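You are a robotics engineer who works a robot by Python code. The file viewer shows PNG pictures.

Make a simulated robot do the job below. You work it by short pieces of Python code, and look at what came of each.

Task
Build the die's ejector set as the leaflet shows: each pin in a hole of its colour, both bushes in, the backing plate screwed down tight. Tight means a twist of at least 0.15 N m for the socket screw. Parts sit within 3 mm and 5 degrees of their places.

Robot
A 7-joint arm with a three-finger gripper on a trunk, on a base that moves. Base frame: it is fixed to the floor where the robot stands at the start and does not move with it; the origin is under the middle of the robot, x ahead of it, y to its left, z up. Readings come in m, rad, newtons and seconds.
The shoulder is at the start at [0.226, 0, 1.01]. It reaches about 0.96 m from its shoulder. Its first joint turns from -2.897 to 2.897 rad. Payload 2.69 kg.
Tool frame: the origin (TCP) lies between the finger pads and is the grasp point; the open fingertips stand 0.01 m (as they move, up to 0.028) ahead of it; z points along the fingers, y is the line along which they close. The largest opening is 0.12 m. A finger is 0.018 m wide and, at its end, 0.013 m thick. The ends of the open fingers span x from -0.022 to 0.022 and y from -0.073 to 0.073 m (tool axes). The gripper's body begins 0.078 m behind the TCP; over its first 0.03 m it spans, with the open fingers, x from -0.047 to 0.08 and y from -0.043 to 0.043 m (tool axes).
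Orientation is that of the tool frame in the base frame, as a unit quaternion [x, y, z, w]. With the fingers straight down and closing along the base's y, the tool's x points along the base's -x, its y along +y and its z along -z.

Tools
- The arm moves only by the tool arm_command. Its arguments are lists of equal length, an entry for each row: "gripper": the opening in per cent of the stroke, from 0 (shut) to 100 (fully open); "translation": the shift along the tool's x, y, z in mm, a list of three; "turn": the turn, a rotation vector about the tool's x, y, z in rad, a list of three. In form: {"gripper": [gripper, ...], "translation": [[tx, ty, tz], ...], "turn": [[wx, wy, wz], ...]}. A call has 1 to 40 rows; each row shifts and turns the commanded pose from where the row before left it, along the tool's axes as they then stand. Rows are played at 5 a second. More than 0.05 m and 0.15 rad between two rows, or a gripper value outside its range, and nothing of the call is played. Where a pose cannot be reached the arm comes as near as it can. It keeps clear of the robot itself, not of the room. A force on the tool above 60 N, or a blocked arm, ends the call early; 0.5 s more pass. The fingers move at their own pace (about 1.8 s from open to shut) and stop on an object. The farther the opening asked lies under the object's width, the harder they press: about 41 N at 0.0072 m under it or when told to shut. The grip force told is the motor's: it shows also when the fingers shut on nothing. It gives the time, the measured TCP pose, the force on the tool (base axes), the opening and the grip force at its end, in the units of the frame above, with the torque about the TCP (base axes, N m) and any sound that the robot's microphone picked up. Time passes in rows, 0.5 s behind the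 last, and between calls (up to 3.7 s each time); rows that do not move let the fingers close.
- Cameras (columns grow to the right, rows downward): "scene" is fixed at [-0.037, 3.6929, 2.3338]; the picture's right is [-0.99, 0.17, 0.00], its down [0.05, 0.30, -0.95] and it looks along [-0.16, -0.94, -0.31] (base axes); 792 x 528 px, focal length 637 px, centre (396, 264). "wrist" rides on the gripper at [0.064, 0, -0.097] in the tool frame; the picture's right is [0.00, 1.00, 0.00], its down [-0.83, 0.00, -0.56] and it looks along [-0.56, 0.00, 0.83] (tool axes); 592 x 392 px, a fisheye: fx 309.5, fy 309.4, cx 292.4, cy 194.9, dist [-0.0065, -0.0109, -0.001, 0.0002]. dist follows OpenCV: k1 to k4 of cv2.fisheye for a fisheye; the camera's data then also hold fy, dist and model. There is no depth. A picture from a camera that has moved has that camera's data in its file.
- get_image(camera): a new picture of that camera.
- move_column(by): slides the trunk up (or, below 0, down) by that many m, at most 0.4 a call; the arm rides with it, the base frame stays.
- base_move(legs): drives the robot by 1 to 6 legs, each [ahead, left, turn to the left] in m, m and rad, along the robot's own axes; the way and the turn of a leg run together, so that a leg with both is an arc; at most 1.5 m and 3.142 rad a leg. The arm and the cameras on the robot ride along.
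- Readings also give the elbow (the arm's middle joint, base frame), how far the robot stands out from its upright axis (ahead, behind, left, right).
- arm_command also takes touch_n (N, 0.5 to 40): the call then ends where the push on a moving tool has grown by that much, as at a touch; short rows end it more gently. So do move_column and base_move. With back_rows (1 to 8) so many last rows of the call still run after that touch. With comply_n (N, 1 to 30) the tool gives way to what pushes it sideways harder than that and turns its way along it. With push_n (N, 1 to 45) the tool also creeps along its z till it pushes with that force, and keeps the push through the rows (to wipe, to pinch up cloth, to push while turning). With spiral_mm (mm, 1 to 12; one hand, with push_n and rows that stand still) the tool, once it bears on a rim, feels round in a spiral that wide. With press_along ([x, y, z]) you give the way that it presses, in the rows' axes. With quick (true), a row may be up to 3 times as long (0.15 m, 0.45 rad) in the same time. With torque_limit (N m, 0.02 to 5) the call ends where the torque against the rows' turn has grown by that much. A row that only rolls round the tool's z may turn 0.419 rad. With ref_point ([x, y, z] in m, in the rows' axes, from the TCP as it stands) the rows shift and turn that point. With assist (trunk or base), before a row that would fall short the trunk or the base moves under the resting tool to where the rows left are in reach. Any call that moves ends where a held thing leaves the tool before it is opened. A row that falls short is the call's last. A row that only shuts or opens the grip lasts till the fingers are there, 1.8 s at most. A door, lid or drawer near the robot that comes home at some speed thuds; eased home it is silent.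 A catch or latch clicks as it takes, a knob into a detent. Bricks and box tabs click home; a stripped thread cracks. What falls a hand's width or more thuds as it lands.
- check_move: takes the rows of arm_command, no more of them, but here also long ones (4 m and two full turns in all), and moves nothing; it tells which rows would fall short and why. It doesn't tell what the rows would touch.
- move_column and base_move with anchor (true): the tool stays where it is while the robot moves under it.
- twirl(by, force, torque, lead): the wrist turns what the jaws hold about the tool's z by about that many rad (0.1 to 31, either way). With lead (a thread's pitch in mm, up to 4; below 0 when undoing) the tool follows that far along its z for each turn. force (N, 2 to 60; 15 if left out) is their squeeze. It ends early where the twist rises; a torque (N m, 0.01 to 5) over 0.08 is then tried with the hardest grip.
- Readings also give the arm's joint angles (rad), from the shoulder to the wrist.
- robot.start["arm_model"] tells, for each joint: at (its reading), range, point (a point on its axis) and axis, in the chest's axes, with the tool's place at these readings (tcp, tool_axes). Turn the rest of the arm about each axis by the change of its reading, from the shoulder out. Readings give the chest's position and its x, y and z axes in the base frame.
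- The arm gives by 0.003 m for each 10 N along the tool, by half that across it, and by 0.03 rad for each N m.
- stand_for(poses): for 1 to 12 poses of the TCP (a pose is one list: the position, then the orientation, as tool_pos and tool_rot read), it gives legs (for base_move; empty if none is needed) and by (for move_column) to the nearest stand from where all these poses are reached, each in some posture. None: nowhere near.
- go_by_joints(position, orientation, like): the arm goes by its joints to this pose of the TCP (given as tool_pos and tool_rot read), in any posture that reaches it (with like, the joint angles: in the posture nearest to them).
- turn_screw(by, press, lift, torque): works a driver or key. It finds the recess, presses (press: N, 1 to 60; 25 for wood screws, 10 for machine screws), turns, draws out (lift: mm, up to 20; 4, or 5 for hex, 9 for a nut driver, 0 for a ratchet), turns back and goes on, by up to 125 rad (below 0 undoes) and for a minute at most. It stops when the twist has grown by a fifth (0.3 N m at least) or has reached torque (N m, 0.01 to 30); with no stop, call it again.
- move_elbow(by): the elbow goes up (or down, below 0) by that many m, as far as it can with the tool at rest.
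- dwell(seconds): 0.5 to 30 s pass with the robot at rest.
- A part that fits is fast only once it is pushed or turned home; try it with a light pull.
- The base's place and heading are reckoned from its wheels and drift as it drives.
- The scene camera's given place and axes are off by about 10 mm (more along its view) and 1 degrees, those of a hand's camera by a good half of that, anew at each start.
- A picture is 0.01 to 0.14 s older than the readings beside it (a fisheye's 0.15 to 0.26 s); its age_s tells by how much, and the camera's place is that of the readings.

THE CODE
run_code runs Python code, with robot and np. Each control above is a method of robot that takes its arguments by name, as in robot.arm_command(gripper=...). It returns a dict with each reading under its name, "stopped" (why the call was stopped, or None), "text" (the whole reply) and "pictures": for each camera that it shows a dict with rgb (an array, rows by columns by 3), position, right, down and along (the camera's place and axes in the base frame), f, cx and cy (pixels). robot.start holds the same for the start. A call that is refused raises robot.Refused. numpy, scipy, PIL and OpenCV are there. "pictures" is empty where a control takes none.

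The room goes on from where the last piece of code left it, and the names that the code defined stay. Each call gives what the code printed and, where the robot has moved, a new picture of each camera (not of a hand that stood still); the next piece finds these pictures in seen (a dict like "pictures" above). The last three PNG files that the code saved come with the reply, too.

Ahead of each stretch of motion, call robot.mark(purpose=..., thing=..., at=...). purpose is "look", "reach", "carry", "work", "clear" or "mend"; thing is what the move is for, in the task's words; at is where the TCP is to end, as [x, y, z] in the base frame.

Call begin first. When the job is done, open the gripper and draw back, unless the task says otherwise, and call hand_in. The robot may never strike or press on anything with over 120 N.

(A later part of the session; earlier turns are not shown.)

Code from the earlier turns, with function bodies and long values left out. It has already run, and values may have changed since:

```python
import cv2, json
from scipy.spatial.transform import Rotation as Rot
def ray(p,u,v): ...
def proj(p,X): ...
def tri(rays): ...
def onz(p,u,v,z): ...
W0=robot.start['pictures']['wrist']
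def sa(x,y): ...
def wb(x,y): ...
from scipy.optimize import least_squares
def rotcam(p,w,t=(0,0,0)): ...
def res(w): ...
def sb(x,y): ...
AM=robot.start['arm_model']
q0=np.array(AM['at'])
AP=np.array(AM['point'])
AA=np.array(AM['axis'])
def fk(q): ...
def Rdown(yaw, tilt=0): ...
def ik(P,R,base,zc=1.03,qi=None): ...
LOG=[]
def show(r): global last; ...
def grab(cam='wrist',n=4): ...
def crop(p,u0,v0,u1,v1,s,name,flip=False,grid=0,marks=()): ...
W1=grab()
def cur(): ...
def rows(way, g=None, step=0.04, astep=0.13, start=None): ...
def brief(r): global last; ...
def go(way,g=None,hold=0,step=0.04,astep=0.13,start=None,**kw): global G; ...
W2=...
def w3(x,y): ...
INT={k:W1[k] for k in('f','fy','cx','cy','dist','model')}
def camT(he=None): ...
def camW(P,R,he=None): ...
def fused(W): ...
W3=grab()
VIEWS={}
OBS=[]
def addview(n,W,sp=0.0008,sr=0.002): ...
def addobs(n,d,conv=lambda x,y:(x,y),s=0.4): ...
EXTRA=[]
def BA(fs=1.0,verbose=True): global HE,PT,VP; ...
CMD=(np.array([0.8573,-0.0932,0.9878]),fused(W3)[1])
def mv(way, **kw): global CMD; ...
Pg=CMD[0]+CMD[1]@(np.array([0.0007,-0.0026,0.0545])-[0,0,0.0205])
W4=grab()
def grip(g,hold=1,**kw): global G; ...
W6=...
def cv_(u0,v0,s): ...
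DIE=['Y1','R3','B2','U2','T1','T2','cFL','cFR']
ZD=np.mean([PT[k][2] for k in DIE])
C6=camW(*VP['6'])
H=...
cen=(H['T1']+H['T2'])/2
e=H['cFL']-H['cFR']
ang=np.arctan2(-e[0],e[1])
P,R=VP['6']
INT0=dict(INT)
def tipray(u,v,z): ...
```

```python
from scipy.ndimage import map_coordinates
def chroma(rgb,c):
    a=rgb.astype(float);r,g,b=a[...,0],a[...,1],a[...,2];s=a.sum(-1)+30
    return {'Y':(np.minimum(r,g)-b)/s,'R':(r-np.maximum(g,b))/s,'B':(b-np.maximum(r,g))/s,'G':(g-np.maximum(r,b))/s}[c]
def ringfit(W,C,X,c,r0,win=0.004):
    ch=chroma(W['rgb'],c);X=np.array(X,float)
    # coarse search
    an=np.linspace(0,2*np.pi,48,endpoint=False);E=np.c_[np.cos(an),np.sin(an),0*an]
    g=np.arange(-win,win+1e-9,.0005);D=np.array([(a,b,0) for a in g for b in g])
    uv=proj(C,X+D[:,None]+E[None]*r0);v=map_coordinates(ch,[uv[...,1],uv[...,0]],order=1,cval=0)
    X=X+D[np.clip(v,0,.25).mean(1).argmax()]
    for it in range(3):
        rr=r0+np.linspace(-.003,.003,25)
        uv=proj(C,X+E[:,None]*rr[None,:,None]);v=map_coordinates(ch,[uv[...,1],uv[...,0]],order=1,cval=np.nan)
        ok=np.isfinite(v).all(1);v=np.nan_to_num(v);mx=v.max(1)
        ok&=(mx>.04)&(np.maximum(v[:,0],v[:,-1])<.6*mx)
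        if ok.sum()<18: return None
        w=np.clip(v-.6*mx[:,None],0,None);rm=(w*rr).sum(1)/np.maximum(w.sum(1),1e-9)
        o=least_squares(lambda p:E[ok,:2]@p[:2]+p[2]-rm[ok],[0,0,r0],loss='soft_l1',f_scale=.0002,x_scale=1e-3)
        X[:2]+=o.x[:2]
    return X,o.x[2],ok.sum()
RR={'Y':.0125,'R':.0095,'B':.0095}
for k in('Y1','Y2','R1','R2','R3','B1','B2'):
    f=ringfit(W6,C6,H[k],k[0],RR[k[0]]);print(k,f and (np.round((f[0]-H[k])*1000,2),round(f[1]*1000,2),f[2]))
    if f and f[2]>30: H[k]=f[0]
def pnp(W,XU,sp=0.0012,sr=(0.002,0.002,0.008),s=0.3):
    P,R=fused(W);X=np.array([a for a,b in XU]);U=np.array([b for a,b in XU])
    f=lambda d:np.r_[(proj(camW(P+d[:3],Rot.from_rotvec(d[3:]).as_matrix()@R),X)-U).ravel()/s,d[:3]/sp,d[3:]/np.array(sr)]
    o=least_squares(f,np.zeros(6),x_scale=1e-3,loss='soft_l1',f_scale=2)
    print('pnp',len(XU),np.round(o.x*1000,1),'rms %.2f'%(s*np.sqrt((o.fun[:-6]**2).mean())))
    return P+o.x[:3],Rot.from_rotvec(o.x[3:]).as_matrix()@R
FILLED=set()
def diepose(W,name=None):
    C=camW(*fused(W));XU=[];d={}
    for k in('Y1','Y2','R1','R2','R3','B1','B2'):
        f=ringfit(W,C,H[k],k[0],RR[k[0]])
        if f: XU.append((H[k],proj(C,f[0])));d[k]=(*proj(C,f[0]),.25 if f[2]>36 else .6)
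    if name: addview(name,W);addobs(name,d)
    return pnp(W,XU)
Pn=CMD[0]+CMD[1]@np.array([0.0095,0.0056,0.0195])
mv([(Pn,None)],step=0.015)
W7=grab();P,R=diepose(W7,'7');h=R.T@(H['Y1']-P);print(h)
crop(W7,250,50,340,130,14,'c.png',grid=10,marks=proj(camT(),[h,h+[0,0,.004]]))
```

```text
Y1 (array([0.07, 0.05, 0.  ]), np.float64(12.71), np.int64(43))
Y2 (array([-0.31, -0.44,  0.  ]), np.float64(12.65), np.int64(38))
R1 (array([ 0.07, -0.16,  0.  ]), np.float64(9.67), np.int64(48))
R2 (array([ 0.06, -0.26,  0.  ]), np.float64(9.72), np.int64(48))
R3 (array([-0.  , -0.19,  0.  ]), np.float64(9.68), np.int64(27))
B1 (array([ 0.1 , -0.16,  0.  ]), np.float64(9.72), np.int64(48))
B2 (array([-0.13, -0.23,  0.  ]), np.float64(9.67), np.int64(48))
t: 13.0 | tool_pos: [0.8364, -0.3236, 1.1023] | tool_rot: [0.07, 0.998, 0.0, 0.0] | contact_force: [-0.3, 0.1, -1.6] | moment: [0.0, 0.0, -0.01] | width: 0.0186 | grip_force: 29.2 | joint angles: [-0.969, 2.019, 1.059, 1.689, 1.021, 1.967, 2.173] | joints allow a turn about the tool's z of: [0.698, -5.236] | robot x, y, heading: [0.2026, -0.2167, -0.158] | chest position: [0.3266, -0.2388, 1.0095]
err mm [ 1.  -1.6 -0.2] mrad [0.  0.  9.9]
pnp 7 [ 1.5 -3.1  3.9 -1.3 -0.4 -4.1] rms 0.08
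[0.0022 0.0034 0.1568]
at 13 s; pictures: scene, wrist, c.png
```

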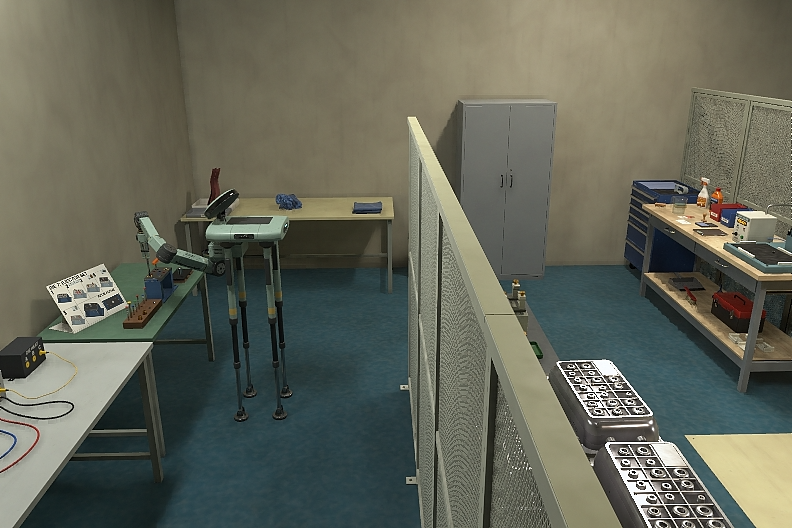

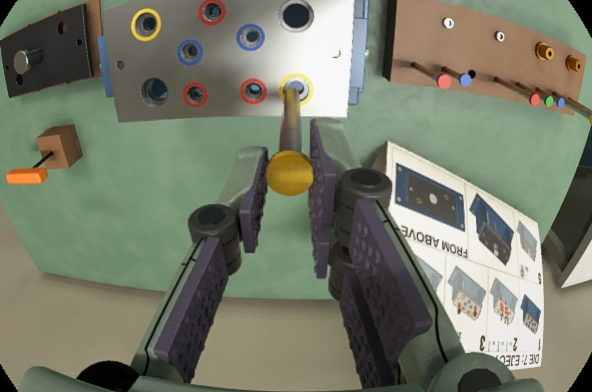

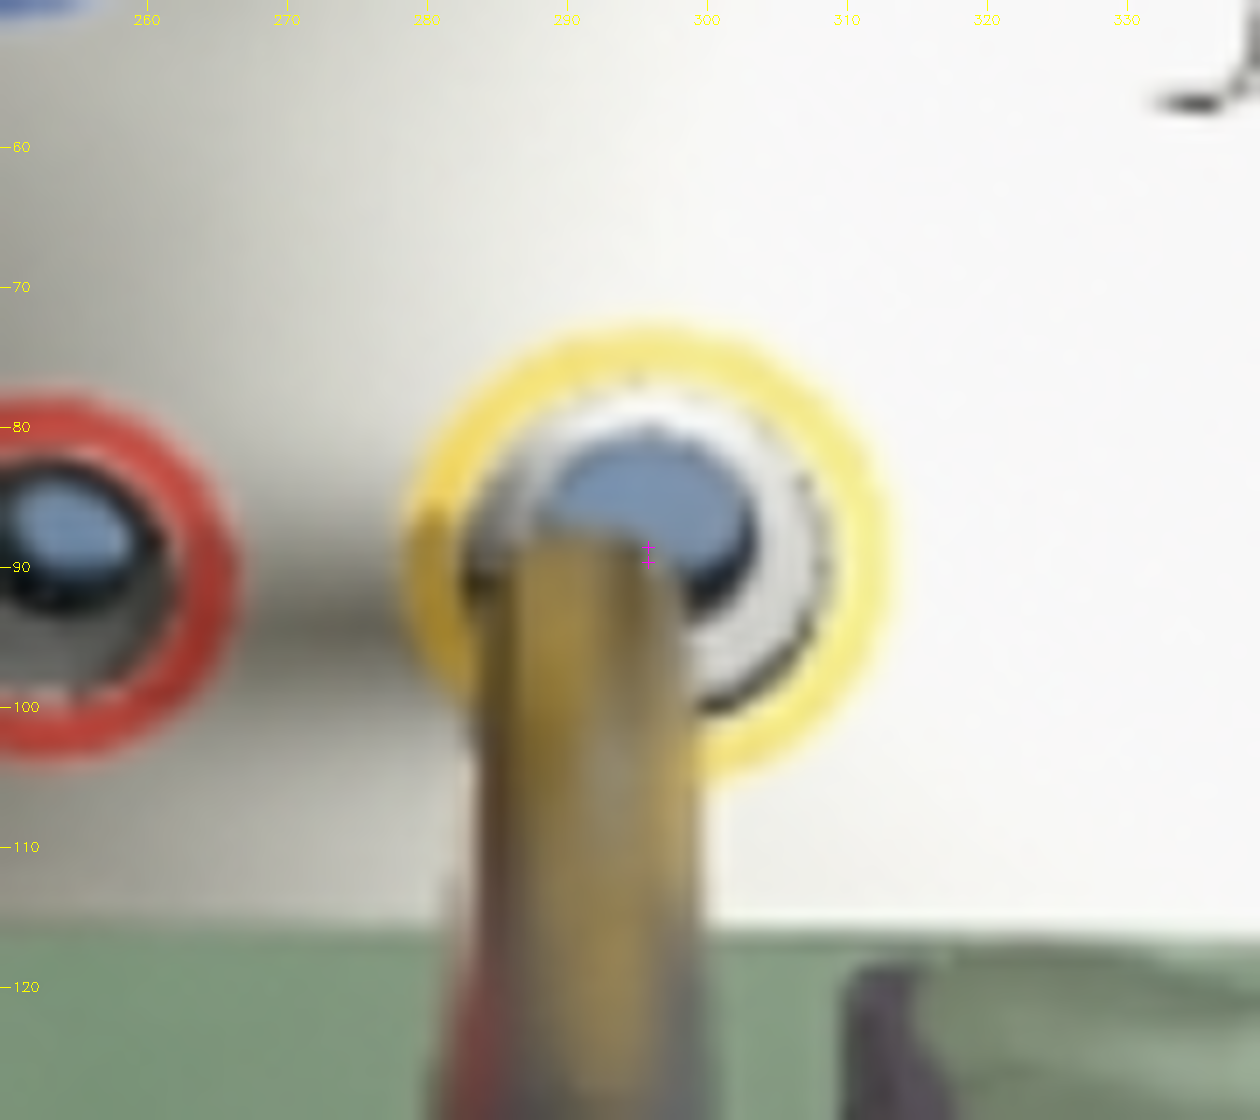

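```python
IMG={'0':W0,'1':W1,'2':W2,'3':W3,'4':W4,'6':W6,'7':W7}
LEAF=['A','B','C','D','knob','r1','r2','s1','s2']
def patch(W,C,X,e1,e2,h,res):
    g=np.arange(-round(h/res),round(h/res)+1)*res
    uv=proj(C,X+g[None,:,None]*e1+g[:,None,None]*e2).astype(np.float32)
    if uv[...,0].min()<0 or uv[...,1].min()<0 or uv[...,0].max()>591 or uv[...,1].max()>391: return None
    return cv2.remap(W['rgb'],uv[...,0],uv[...,1],cv2.INTER_CUBIC)
def track(W,C,k,win=0.005,thr=0.93):
    X=PT[k];e1,e2=np.array([1.,0,0]),np.array([0,1.,0]);h=0.008
    if k in LEAF:
        e1=PT['B']-PT['A'];e1/=np.linalg.norm(e1);e2=PT['D']-PT['A'];e2-=e1*(e2@e1);e2/=np.linalg.norm(e2);h=0.014
    u=lambda v:v/np.linalg.norm(v)
    cands=[o for o in OBS[:NMAN] if o[1]==k and o[0]!='0']
    if not cands: return None
    o=max(cands,key=lambda o:u(camW(*VP[o[0]])['position']-X)@u(C['position']-X))
    Cr=camW(*VP[o[0]]);oo,d=ray(Cr,o[2],o[3]);n=np.cross(e1,e2);Xr=oo+d*((X-oo)@n)/(d@n)
    res=0.00025;a=patch(IMG[o[0]],Cr,Xr,e1,e2,h,res);b=patch(W,C,X,e1,e2,h+win,res)
    if a is None or b is None: return None
    m=cv2.matchTemplate(b,a,cv2.TM_CCOEFF_NORMED);i,j=np.unravel_index(m.argmax(),m.shape);c=(m.shape[0]-1)/2
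    if m.max()<thr or min(i,j)==0 or max(i,j)==2*c: return None
    return proj(C,X+(j-c)*res*e1+(i-c)*res*e2)
NMAN=len([o for o in OBS if o[0]!='7'])
STATIC=LEAF+['screwR','screwL','bushL','bushR','rackc','cFL','cFR','green','redR','redM','redL','blueR','blueL']
C7=camW(P,R);d={k:track(W7,C7,k) for k in STATIC};d={k:tuple(v) for k,v in d.items() if v is not None};print({k:np.round(np.array(v)-proj(C7,PT[k]),1) for k,v in d.items()})
addobs('7',d)
for i,o in enumerate(OBS):
    if o[0]=='6' and o[1] in('Y1','Y2','R1','R2','B1','B2'): OBS[i]=('6',o[1],*proj(C6,H[o[1]]),.25)
DIE+=['Y2','R1','R2','B1']
RB=Rot.from_euler('z',-0.156).as_matrix()
def jac(q):
    T=fk(q);J=np.zeros((6,7))
    for i in range(7):
        dq=np.zeros(7);dq[i]=1e-5;T2=fk(q+dq)
        J[:3,i]=RB@(T2[:3,3]-T[:3,3])/1e-5;J[3:,i]=RB@Rot.from_matrix(T2[:3,:3]@T[:3,:3].T).as_rotvec()/1e-5
    return J
for v in VIEWS:
    if v!='0': VIEWS[v]=(*VIEWS[v][:2],0.002,0.005)
BA(1.0)
print(np.round(jac(np.array(last['joint angles'])),2))
for l in LOG:
    T=fk(np.array(l['joint angles']));Rc=np.array(l['chest axes']).T
    print(l['t'],l['joint angles'],np.round((Rc@T[:3,3]+l['chest position']-l['tool_pos'])*1000,1),np.round(Rot.from_matrix(Rc@T[:3,:3]@Rot.from_quat(l['tool_rot']).as_matrix().T).as_rotvec()*1000,1),l['chest axes'][0])
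```

```text
{'A': array([-0.3, -0.9]), 'B': array([-0. , -0.5]), 'C': array([-0.4, -0.5]), 'knob': array([-0.1, -0.4]), 'r1': array([-0.2, -0.3]), 'r2': array([-0.4, -0.5]), 's1': array([-0.4, -0.6]), 's2': array([-0.2, -0.4]), 'screwR': array([0.2, 0.2]), 'screwL': array([0., 0.]), 'bushL': array([0.1, 0.3]), 'bushR': array([0.1, 0. ]), 'rackc': array([0.1, 0.2]), 'cFL': array([-0.3, -0.2]), 'cFR': array([ 0.3, -0.3]), 'green': array([-0. ,  0.2]), 'redR': array([ 0. , -0.2]), 'redM': array([-0.1, -0.4]), 'blueR': array([-0.2,  0. ]), 'blueL': array([0., 0.])}
HE [-0.28  2.29  3.59  6.27  3.52  4.81] sd [0.44 0.56 0.43 3.02 3.45 2.99]
0 [ 1.7 -0.9  1.2  1.1 -1.3 -0.7] rms 0.36 worst bushL 1.05
1 [ 0.7 -0.8 -0.4  1.1  0.3 -4.4] rms 0.20 worst redL 0.65
2 [-4.3  0.3 -2.6  1.8 12.2 -1.7] rms 0.14 worst redL 0.37
3 [ 0.3 -0.3  0.3  0.  -3.3 -0.1] rms 0.16 worst bushL 0.47
4 [ 0.   0.9 -0.7 -1.7 -2.5 -1.2] rms 0.12 worst rackc 0.25
6 [ 0.5  1.7  0.1  2.7 -1.2  8.4] rms 0.12 worst T1 0.56
7 [ 1.1 -1.7  3.4 -1.8 -3.2 -2.7] rms 0.10 worst redM 0.36
[[-0.07 -0.06  0.09 -0.21  0.19 -0.1   0.  ]
 [-0.41 -0.07  0.12 -0.09  0.1   0.21  0.  ]
 [ 0.    0.23 -0.31 -0.16  0.   -0.   -0.  ]
 [ 0.    0.73  0.62  0.62  0.41  0.9   0.  ]
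 [-0.   -0.69  0.65 -0.06 -0.83  0.45 -0.  ]
 [-1.    0.    0.43 -0.79  0.39  0.   -1.  ]]
2.3 [-1.665, 1.787, 0.983, 2.204, 1.025, 1.887, 2.447] [-0.4  0.6  0.7] [ 0.7  0.8 -1.2] [0.9878, -0.1556, 0.0002]
4.0 [-1.63, 1.67, 1.028, 1.906, 1.496, 1.485, 2.779] [-0.7 -0.6 -1.5] [ 0.7 -0.6 -1.4] [0.9878, -0.1558, 0.0001]
6.5 [-1.466, 1.885, 1.26, 1.784, 1.192, 1.791, 1.679] [-1.  -0.3 -0.4] [ 1.5 -0.3  0.3] [0.9878, -0.1557, 0.0001]
7.4 [-1.47, 1.843, 1.307, 1.833, 1.239, 1.744, 1.649] [-1.7  1.   0. ] [ 0.6 -1.9  2.8] [0.9878, -0.1558, 0.0]
8.5 [-1.47, 1.845, 1.307, 1.833, 1.239, 1.744, 1.649] [-1.7  1.1  0.5] [ 1.7 -0.6  2.9] [0.9878, -0.1557, 0.0]
12.2 [-0.92, 2.044, 1.058, 1.609, 1.025, 2.004, 2.189] [0.7 0.6 0.7] [ 1.  -0.4  0.4] [0.9878, -0.1557, 0.0]
13.0 [-0.969, 2.019, 1.059, 1.689, 1.021, 1.967, 2.173] [ 1.1  0.6 -0.2] [-0.8 -1.2 -0.5] [0.9878, -0.1558, -0.0001]
at 13 s; pictures: none, as the robot has not moved
```

```python
CH=np.array([0.3260,-0.2384,1.0097])
def fkw(q):
    T=fk(q);return RB@T[:3,3]+CH,RB@T[:3,:3]
def jacf(q):
    T=np.eye(4);ax=[];pp=[]
    for i in range(7):
        a=AA[i]/np.linalg.norm(AA[i]);ax.append(T[:3,:3]@a);pp.append(T[:3,:3]@AP[i]+T[:3,3])
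        R=Rot.from_rotvec(a*(q[i]-q0[i])).as_matrix();M=np.eye(4);M[:3,:3]=R;M[:3,3]=AP[i]-R@AP[i];T=T@M
    p=T[:3,:3]@np.array(AM['tcp'])+T[:3,3];ax=np.array(ax);pp=np.array(pp)
    return np.r_[RB@np.cross(ax,p-pp).T,RB@ax.T]
def qpath(qa,poses,qb=None):
    # joint path along a list of poses; with qb the null-space drift is spread along it
    st=[]
    for (P0,R0),(P1,R1) in zip(poses[:-1],poses[1:]):
        d=np.r_[np.array(P1)-P0,Rot.from_matrix(R1@R0.T).as_rotvec()];n=max(1,int(max(np.linalg.norm(d[:3])/.008,np.linalg.norm(d[3:])/.03)));st+=[d/n]*n
    drift=np.zeros(7)
    for it in range(1 if qb is None else 3):
        q=np.array(qa,float);Q=[q]
        for d in st:
            J=jacf(q);Ji=np.linalg.pinv(J);q=q+Ji@d+(np.eye(7)-Ji@J)@drift/len(st);Q.append(q)
        if qb is not None: drift=drift+(np.array(qb)-q)
    Q=np.array(Q)
    if qb is not None: Q=Q+np.linspace(0,1,len(Q))[:,None]*(np.array(qb)-Q[-1])
    return Q,drift
def play(e,Q,b):
    for dq in np.diff(Q,axis=0): e=np.clip(e-dq,-b,b)
    return e
pose=lambda l:(np.array(l['tool_pos']),Rot.from_quat(l['tool_rot']).as_matrix())
PATHS=[]
for v,i,j,mid in[('2',0,1,[]),('3',1,2,[]),('4',2,3,[]),('6',4,5,[(Pg+[0,0,.13],Rdown(.9)),(np.array([0.857,-0.12,1.115]),Rdown(.78))]),('7',5,6,[])]:
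    Q,dr=qpath(LOG[i]['joint angles'],[pose(LOG[i])]+mid+[pose(LOG[j])],LOG[j]['joint angles']);PATHS.append((v,Q));print(v,np.round(dr,3),np.round((Q[-1]-Q[-2])*1000,1))
def perr(v): return np.r_[VP[v][0]-VIEWS[v][0],Rot.from_matrix(VP[v][1]@VIEWS[v][1].T).as_rotvec()]
SG=np.array([.0007]*3+[.0015]*3)
def fplay(x,pr=False):
    b=np.abs(x[:7]);off=x[7:13];e=x[13:20];r=[(b-b.mean())/.002,e/.003,off/np.array([.002]*3+[.003]*3)]
    r.append((perr('1')-off-jacf(np.array(LOG[0]['joint angles']))@e)/SG)
    for v,Q in PATHS:
        e=play(e,Q,b)
        if v in VP:
            d=perr(v)-off-jacf(Q[-1])@e;r.append(d/SG)
            if pr: print(v,np.round((perr(v)-off)*1000,1),np.round(d*1000,1))
    return np.concatenate(r)
o=least_squares(fplay,np.r_[np.ones(7)*.003,np.zeros(13)],x_scale=1e-3);print(np.round(o.x*1000,1));fplay(o.x,True);
```

```text
2 [-0.023  0.033  0.04   0.011 -0.042 -0.073 -0.007] [  3.7  -5.5   3.1 -12.   14.7 -20.8   9.8]
3 [-0.005 -0.016 -0.011 -0.001 -0.005 -0.007 -0.002] [  4.    1.6   6.9  -5.4 -12.1   5.1 -25.5]
4 [-0.012 -0.003 -0.006 -0.     0.003  0.002  0.001] [ -0.7 -10.5  12.2  11.4  12.2 -11.6  -7.3]
6 [ 0.035 -0.023  0.014 -0.038  0.047  0.02   0.02 ] [18.5  0.3  1.3 -3.3  1.3  0.6 15.9]
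7 [-0.008  0.007  0.004 -0.004 -0.004 -0.009  0.013] [-24.2 -12.4   0.9  39.4  -1.5 -18.4  -7.6]
[ 5.4  1.1  0.   5.3  4.5  3.1  3.5  0.2 -0.5  0.2 -0.1 -0.2 -0.3  1.8
 -0.   1.3  0.8  1.1  0.   1.8]
2 [-4.5  0.8 -2.8  1.9 12.4 -1.4] [-1.8  0.7 -2.   2.2  7.3 -3.7]
3 [ 0.1  0.2  0.1  0.1 -3.   0.2] [ 0.7 -1.4  1.  -2.8  0.6  2.2]
4 [-0.2  1.4 -0.9 -1.6 -2.2 -0.9] [ 0.2 -0.1 -1.8  1.  -6.  -2.9]
6 [ 0.3  2.1 -0.2  2.8 -0.9  8.7] [ 0.7  1.   0.9  3.2 -0.2  4.1]
7 [ 0.9 -1.2  3.1 -1.7 -3.  -2.4] [-0.2 -0.4  2.  -3.5 -1.   0.9]
at 13 s; pictures: none, as the robot has not moved
```

```python
def rel(d,**kw): return mv([(CMD[0]+CMD[1]@np.array(d),None)],**kw)
def look(name,hole=None,keys=None,box=(250,50,340,130),s=12):
    W=grab();IMG[name]=W;W['q']=last['joint angles']
    C=camW(*fused(W));d={}
    for k in('Y1','Y2','R1','R2','R3','B1','B2'):
        f=ringfit(W,C,H[k],k[0],RR[k[0]],.006)
        if f: d[k]=(*proj(C,f[0]),.25 if f[2]>36 else .6)
    X=lambda k:H[k] if k in H else PT[k]
    if len(d)>=2: C=camW(*pnp(W,[(X(k),v[:2]) for k,v in d.items()],.002,(.004,.004,.006)))
    for k in (STATIC if keys is None else keys):
        v=track(W,C,k,win=.004 if len(d)>=2 else .008)
        if v is not None: d[k]=(*v,.35)
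    P,R=pnp(W,[(X(k),v[:2]) for k,v in d.items()],.002,(.004,.004,.006))
    VIEWS[name]=(*fused(W),.002,.005);VP[name]=(P,R);C=camW(P,R)
    addobs(name,{k:v for k,v in d.items() if np.abs(proj(C,X(k))-v[:2]).max()<2.5})
    print('true-CMD',np.round((P-CMD[0])*1000,1),'tool z',np.round(R[:,2],4))
    if hole is not None:
        h=R.T@((X(hole) if isinstance(hole,str) else hole)-P);print('target in tool',h)
        crop(W,*box,s,'c.png',grid=10,marks=proj(camT(),[h]));return W,h
    return W,None
for k in H:
    if k in PT: H[k]=PT[k]
rel([0.0019,0.0035,0.007])
W8,h=look('8','Y1')
```

```text
t: 13.6 | tool_pos: [0.8358, -0.3183, 1.0954] | tool_rot: [0.07, 0.998, -0.001, 0.0] | contact_force: [-0.4, -0.3, -0.3] | moment: [0.05, -0.03, 0.02] | width: 0.0186 | grip_force: 29.4 | joint angles: [-0.986, 2.004, 1.058, 1.716, 1.026, 1.96, 2.171] | joints allow a turn about the tool's z of: [0.873, -5.236] | robot x, y, heading: [0.2025, -0.2167, -0.158] | chest position: [0.3265, -0.2388, 1.0095]
err mm [ 1.7 -0.  -0.1] mrad [-2.   0.1  9.9]
pnp 7 [-0.3 -1.7  2.7 -1.4  0.2 -2.5] rms 0.04
pnp 25 [-0.5 -1.9  3.3  1.  -1.  -2.3] rms 0.54
true-CMD [ 1.4 -2.3  2.4] tool z [ 0.0015 -0.0005 -1.    ]
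target in tool [-0.0016 -0.0003  0.1493]
at 14 s; pictures: scene, wrist, c.png
```

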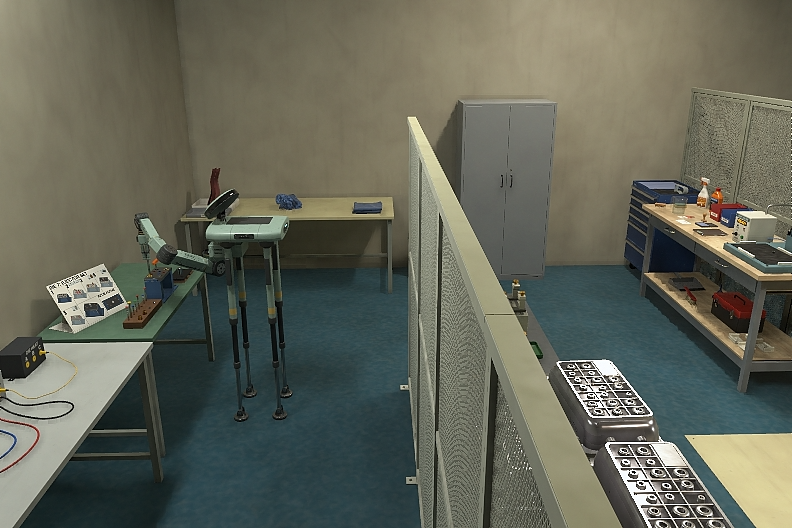

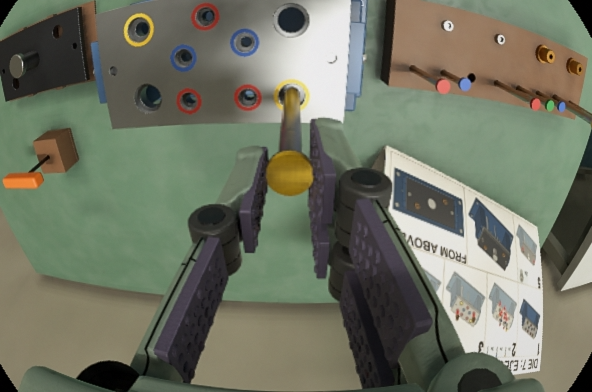

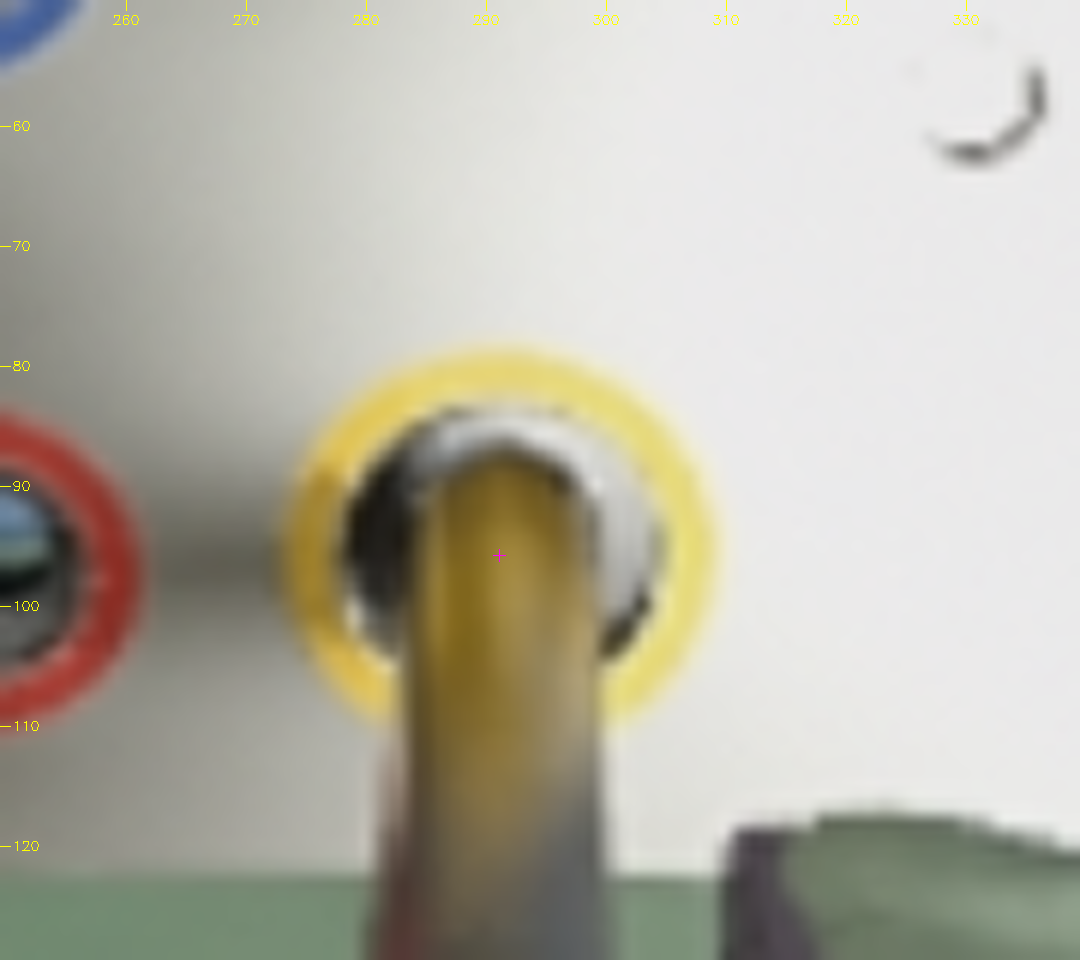

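```python
p=CMD[0]+CMD[1]@np.array([-0.001,-0.0002,0.002])
r=mv([(p,None),(p+[0,0,-0.018],None)],step=0.003,touch_n=3)
W9,h=look('9','Y1')
```

```text
t: 14.6 | tool_pos: [0.8361, -0.3188, 1.0954] | tool_rot: [0.07, 0.998, 0.0, 0.0] | contact_force: [-0.3, 0.0, -0.1] | moment: [0.01, -0.02, 0.0] | width: 0.0186 | grip_force: 29.7 | joint angles: [-0.984, 2.004, 1.059, 1.716, 1.026, 1.96, 2.171] | joints allow a turn about the tool's z of: [0.873, -5.236] | robot x, y, heading: [0.2026, -0.2167, -0.158] | chest position: [0.3265, -0.2388, 1.0095] | stopped in row 2: the force on the tool changed by as much as was asked; the commanded pose now lies on the row's line, as far along as the tool got
CMD reset; stopped in row 2: the force on the tool changed by as much as was asked; the commanded pose now lies on the row's line, as far along as the tool got
pnp 7 [-0.4 -0.4  0.  -0.4  0.1 -2.7] rms 0.03
pnp 24 [-0.6 -0.4  0.3 -0.6 -1.2 -3.2] rms 0.11
true-CMD [-1.  -0.2 -0.4] tool z [ 0.0014 -0.001  -1.    ]
target in tool [-0.0022 -0.0018  0.1463]
at 15 s; pictures: scene, wrist, c.png
```

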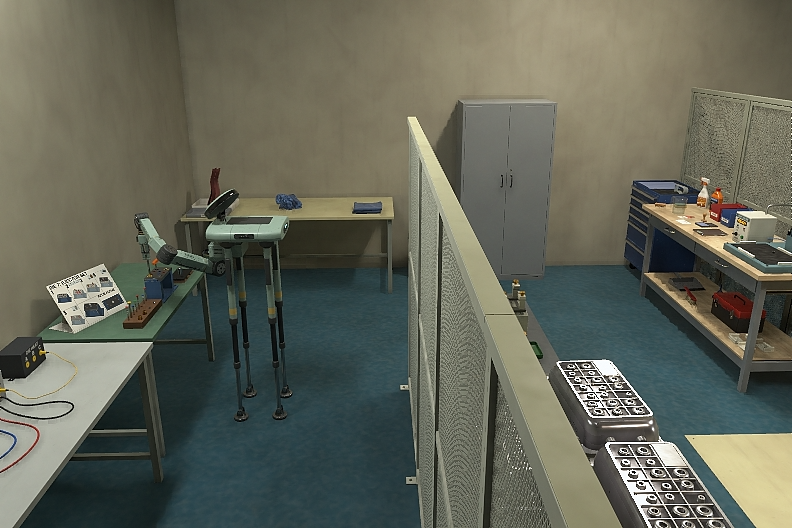

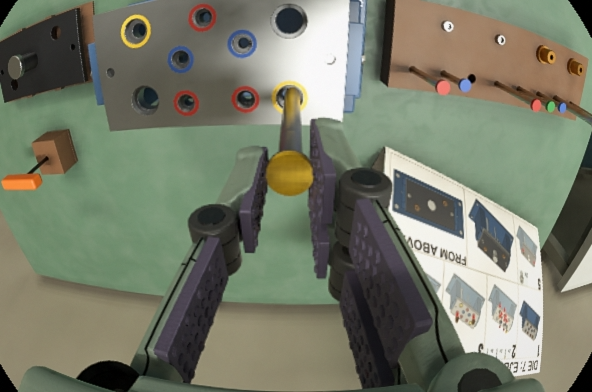

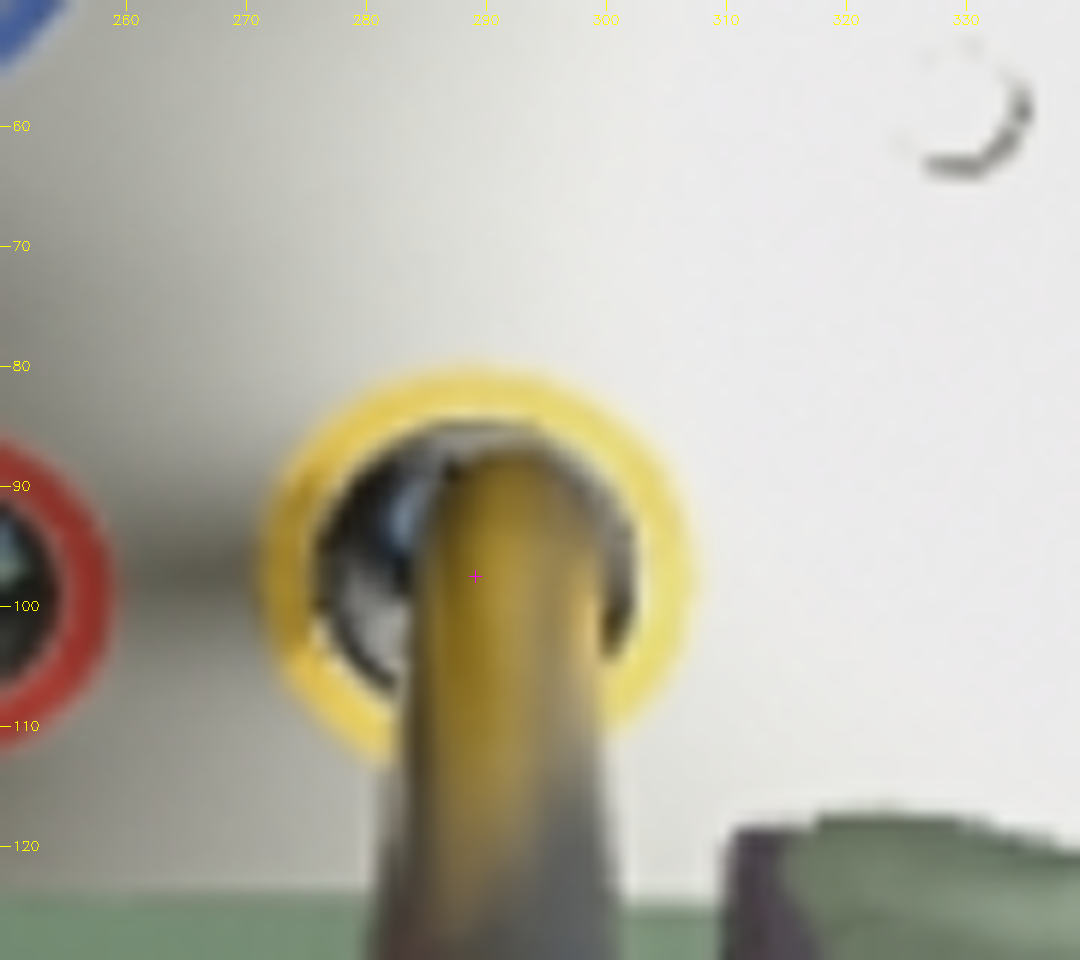

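```python
CMD=(CMD[0],Rdown(-0.14))
rel([-0.0021,-0.0018,-0.0005])
W,h=look('10a','Y1');print(W['age_s'])
brief(robot.dwell(seconds=0.5))
W,h=look('10','Y1');print(W['age_s'])
```

```text
t: 15.0 | tool_pos: [0.8372, -0.3215, 1.0962] | tool_rot: [0.07, 0.998, 0.0, -0.001] | contact_force: [-0.6, 0.8, -1.9] | moment: [-0.01, 0.0, 0.01] | width: 0.0186 | grip_force: 29.0 | joint angles: [-0.976, 2.005, 1.063, 1.705, 1.028, 1.962, 2.171] | joints allow a turn about the tool's z of: [0.873, -5.236] | robot x, y, heading: [0.2026, -0.2167, -0.158] | chest position: [0.3266, -0.2389, 1.0094]
err mm [-0.7 -0.6  0.3] mrad [ 0.1  2.  -0.1]
pnp 7 [-1.8  1.3 -0.5  0.6  0.5 -3. ] rms 0.04
pnp 24 [-2.4  1.7 -0.4 -2.1 -3.9 -3. ] rms 0.12
true-CMD [-2.6  1.6 -0.7] tool z [ 0.0016 -0.001  -1.    ]
target in tool [-0.0019 -0.0015  0.1465]
0.241
t: 15.5 | tool_pos: [0.8371, -0.3212, 1.0963] | tool_rot: [0.07, 0.998, 0.0, 0.0] | contact_force: [-0.6, -0.2, -1.6] | mean force: [-0.29, -0.14, -1.13] | moment: [-0.01, -0.06, 0.01] | width: 0.0186 | grip_force: 29.7 | joint angles: [-0.976, 2.005, 1.063, 1.707, 1.028, 1.96, 2.171] | robot x, y, heading: [0.2026, -0.2167, -0.158] | chest position: [0.3266, -0.2388, 1.0095]
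pnp 7 [-0.6 -0.7 -0.1 -0.6  0.  -3.2] rms 0.04
pnp 25 [-0.8 -0.7 -0.1 -1.5 -2.1 -3.4] rms 0.42
true-CMD [-1.2 -0.6 -0.3] tool z [ 0.0014 -0.0007 -1.    ]
target in tool [-0.0002  0.0004  0.1469]
0.218
at 16 s; pictures: scene, wrist, c.png
```

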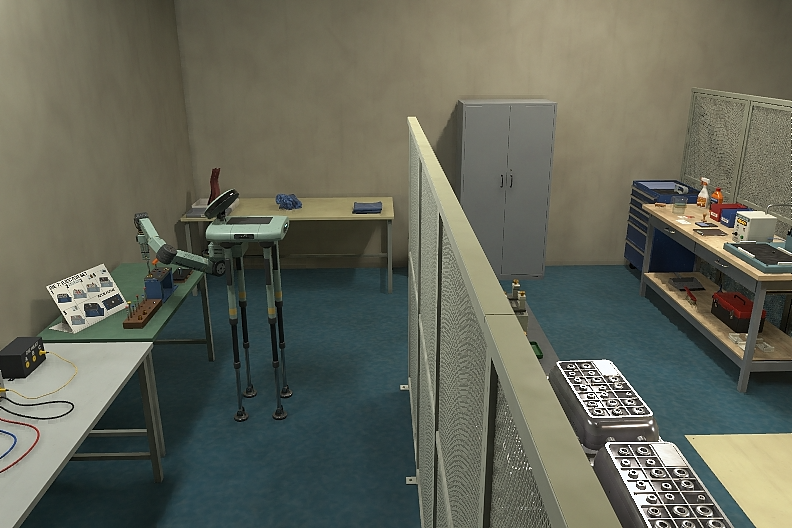

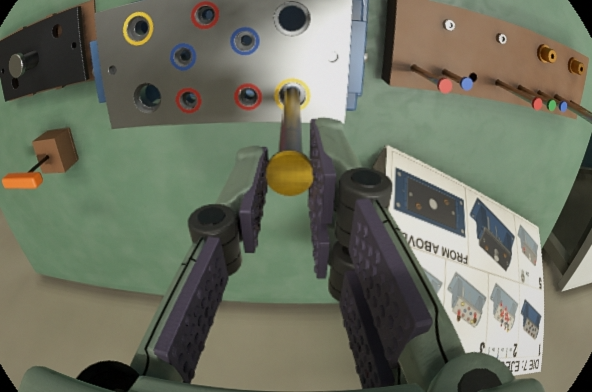

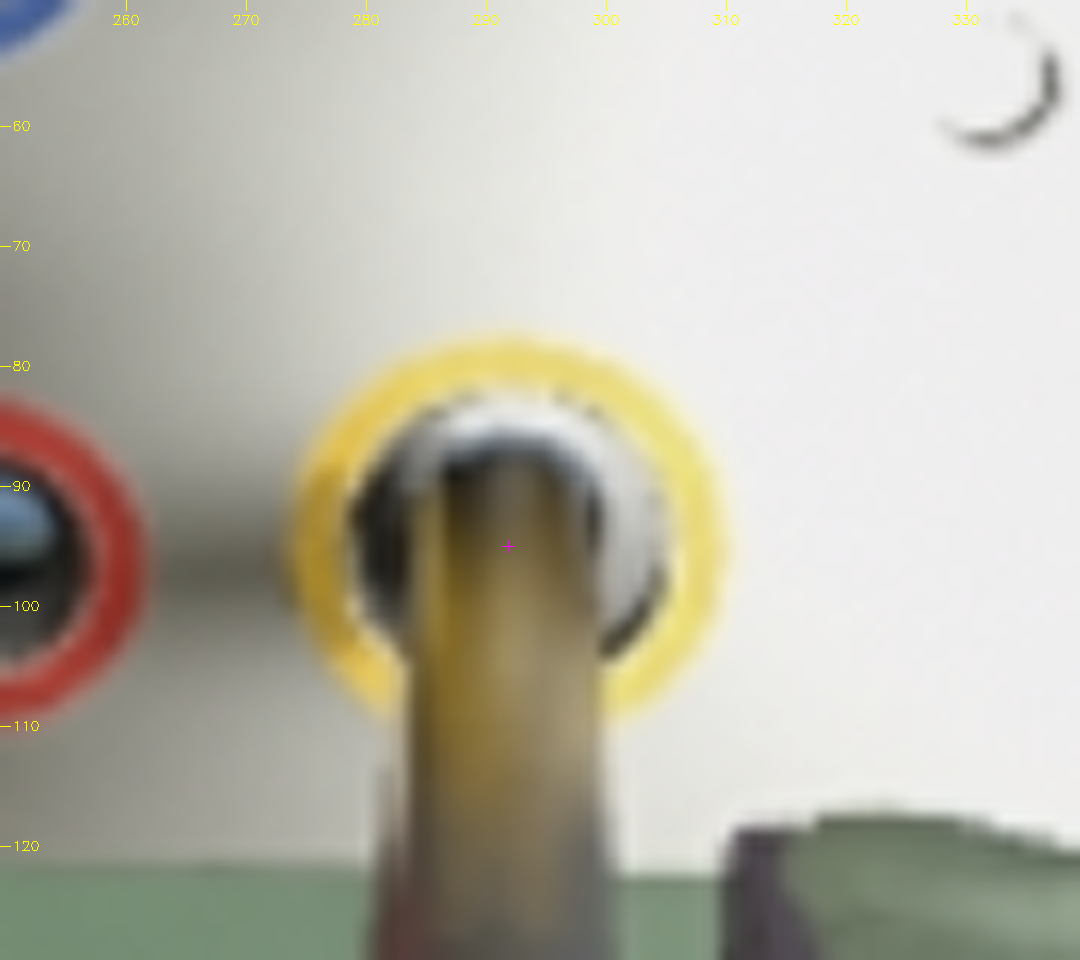

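```python
for v in VIEWS:
    VIEWS[v]=(*VIEWS[v][:2],*((0.006,0.015) if v in('2','6','7','8','10a') else (0.004,0.005) if v=='0' else (0.0007,0.0018)))
p=CMD[0]+CMD[1]@np.array([0,0.0003,0.002])
r=mv([(p,None),(p+[0,0,-0.02],None)],step=0.004,touch_n=4,hold=2)
W,h=look('11','Y1')
```

```text
t: 17.5 | tool_pos: [0.8376, -0.3201, 1.0738] | tool_rot: [0.07, 0.998, 0.0, -0.001] | contact_force: [-0.1, 0.9, -1.2] | mean force: [0.05, -0.03, -1.43] | moment: [0.01, -0.01, 0.0] | width: 0.0186 | grip_force: 29.6 | joint angles: [-0.988, 1.972, 1.082, 1.758, 1.052, 1.93, 2.157] | joints allow a turn about the tool's z of: [0.873, -5.236] | robot x, y, heading: [0.2026, -0.2167, -0.158] | chest position: [0.3266, -0.2389, 1.0095]
err mm [-0.4  0.5 -0.1] mrad [ 0.1  2.  -0.1]
pnp 7 [-0.8 -0.5 -0.1 -1.   0.2 -3. ] rms 0.05
pnp 22 [-1.  -0.3 -0.2 -3.2 -1.4 -3. ] rms 0.13
true-CMD [-0.7  0.  -0.8] tool z [ 0.0005 -0.0032 -1.    ]
target in tool [ 0.     -0.0003  0.1245]
at 18 s; pictures: scene, wrist, c.png
```

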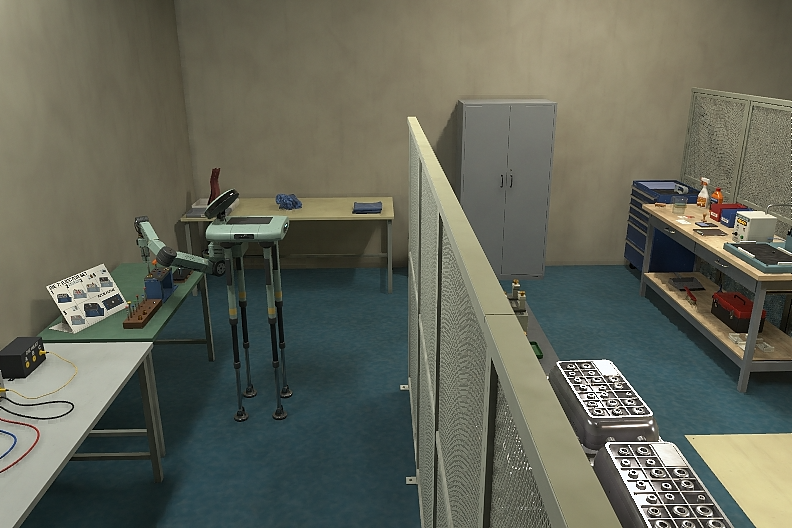

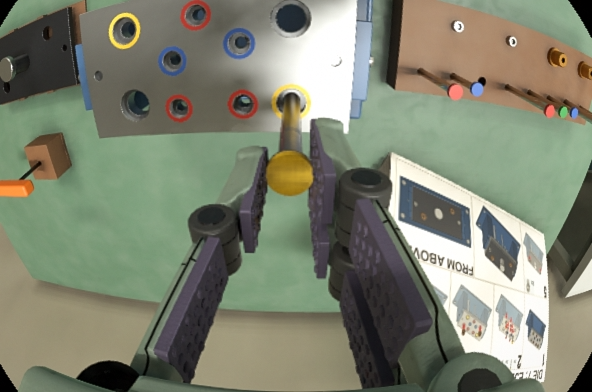

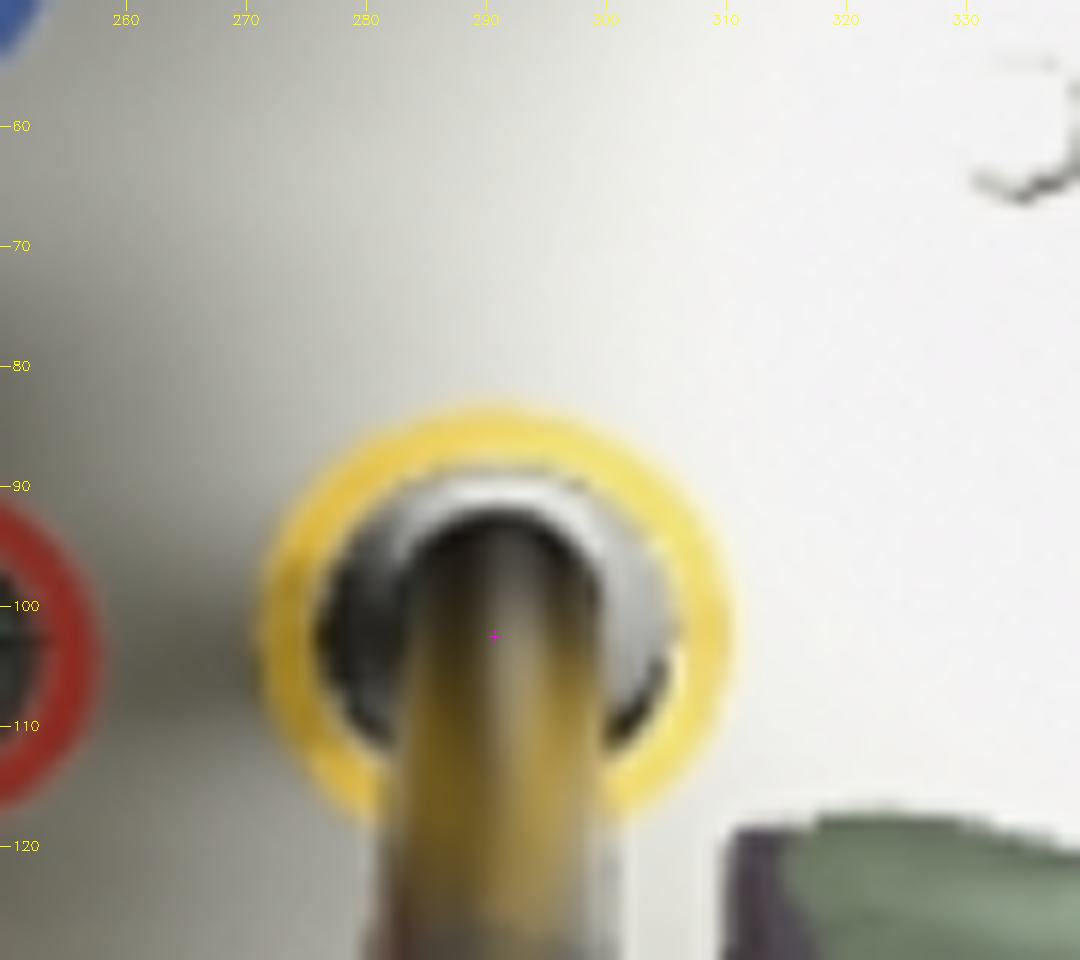

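```python
p=CMD[0]+np.array([-0.0004,-0.0004,-0.093])
r=mv([(p+[0,0,.008],None,None,.015),(p,None,None,.004)],hold=3)
W,h=look('12','Y1',box=(230,110,350,220),s=10)
BA(1.0)
print({k:PT[k] for k in('Y1','Y2','yelL','redL') if k in PT})
```

```text
t: 20.0 | tool_pos: [0.8374, -0.3205, 0.9818] | tool_rot: [0.07, 0.998, 0.0, 0.0] | contact_force: [-0.5, -0.8, -1.0] | mean force: [-0.45, -0.22, -0.66] | moment: [0.0, 0.0, -0.02] | width: 0.0186 | grip_force: 29.3 | joint angles: [-1.023, 1.84, 1.194, 1.941, 1.173, 1.808, 2.11] | joints allow a turn about the tool's z of: [0.873, -5.236] | robot x, y, heading: [0.2026, -0.2167, -0.158] | chest position: [0.3265, -0.2388, 1.0095]
err mm [-0.2  0.5  0.9] mrad [ 0.   0.  -0.1]
pnp 6 [-0.3 -0.5 -1.1  0.5 -0.4 -1.8] rms 0.09
pnp 13 [-0.3 -0.6 -1.2 -0.6 -1.3 -2.7] rms 0.18
true-CMD [-1.   0.2 -1.1] tool z [ 0.0012 -0.0004 -1.    ]
target in tool [-0.0007 -0.0003  0.0312]
HE [-0.54  2.47  3.71  7.49  4.34  4.71] sd [0.32 0.34 0.38 1.59 1.85 2.26]
0 [ 1.4 -0.8  1.3  0.6 -1.2 -0.4] rms 0.35 worst bushL 1.01
1 [ 0.6 -0.7 -0.2  1.1  0.8 -2.1] rms 0.22 worst rackc 0.6
2 [-4.3  0.9 -2.4  1.7 15.8 -0.2] rms 0.15 worst redL 0.28
3 [ 0.  -0.   0.3  0.6 -0.8  1.7] rms 0.20 worst A 0.52
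4 [-0.3  1.1 -0.6 -0.5 -0.1  0.8] rms 0.17 worst A 0.47
6 [ 1.3  2.1  0.2  3.4  0.7 11.2] rms 0.11 worst T1 0.5
7 [ 1.8 -1.2  3.6 -1.2 -1.4  0. ] rms 0.07 worst redM 0.21
8 [ 0.1 -1.5  3.5  1.6  0.6  0.4] rms 0.07 worst redM 0.17
9 [-0.   0.   0.4  0.3  0.3 -0.3] rms 0.07 worst screwR 0.24
10a [-1.8  2.2 -0.2 -1.5 -2.3 -0.3] rms 0.07 worst screwR 0.21
10 [-0.2 -0.2  0.1 -0.8 -0.4 -0.6] rms 0.09 worst screwR 0.27
11 [-0.4  0.1 -0.  -2.5  0.4 -0.2] rms 0.08 worst screwR 0.37
12 [ 0.  -0.2 -1.  -0.1 -0.2  0.2] rms 0.10 worst A 0.35
{'Y1': array([ 0.8377, -0.3208,  0.9488]), 'Y2': array([ 0.7552, -0.4346,  0.9489]), 'redL': array([0.89  , 0.1129, 0.9237])}
at 20 s; pictures: scene, wrist, c.png
```

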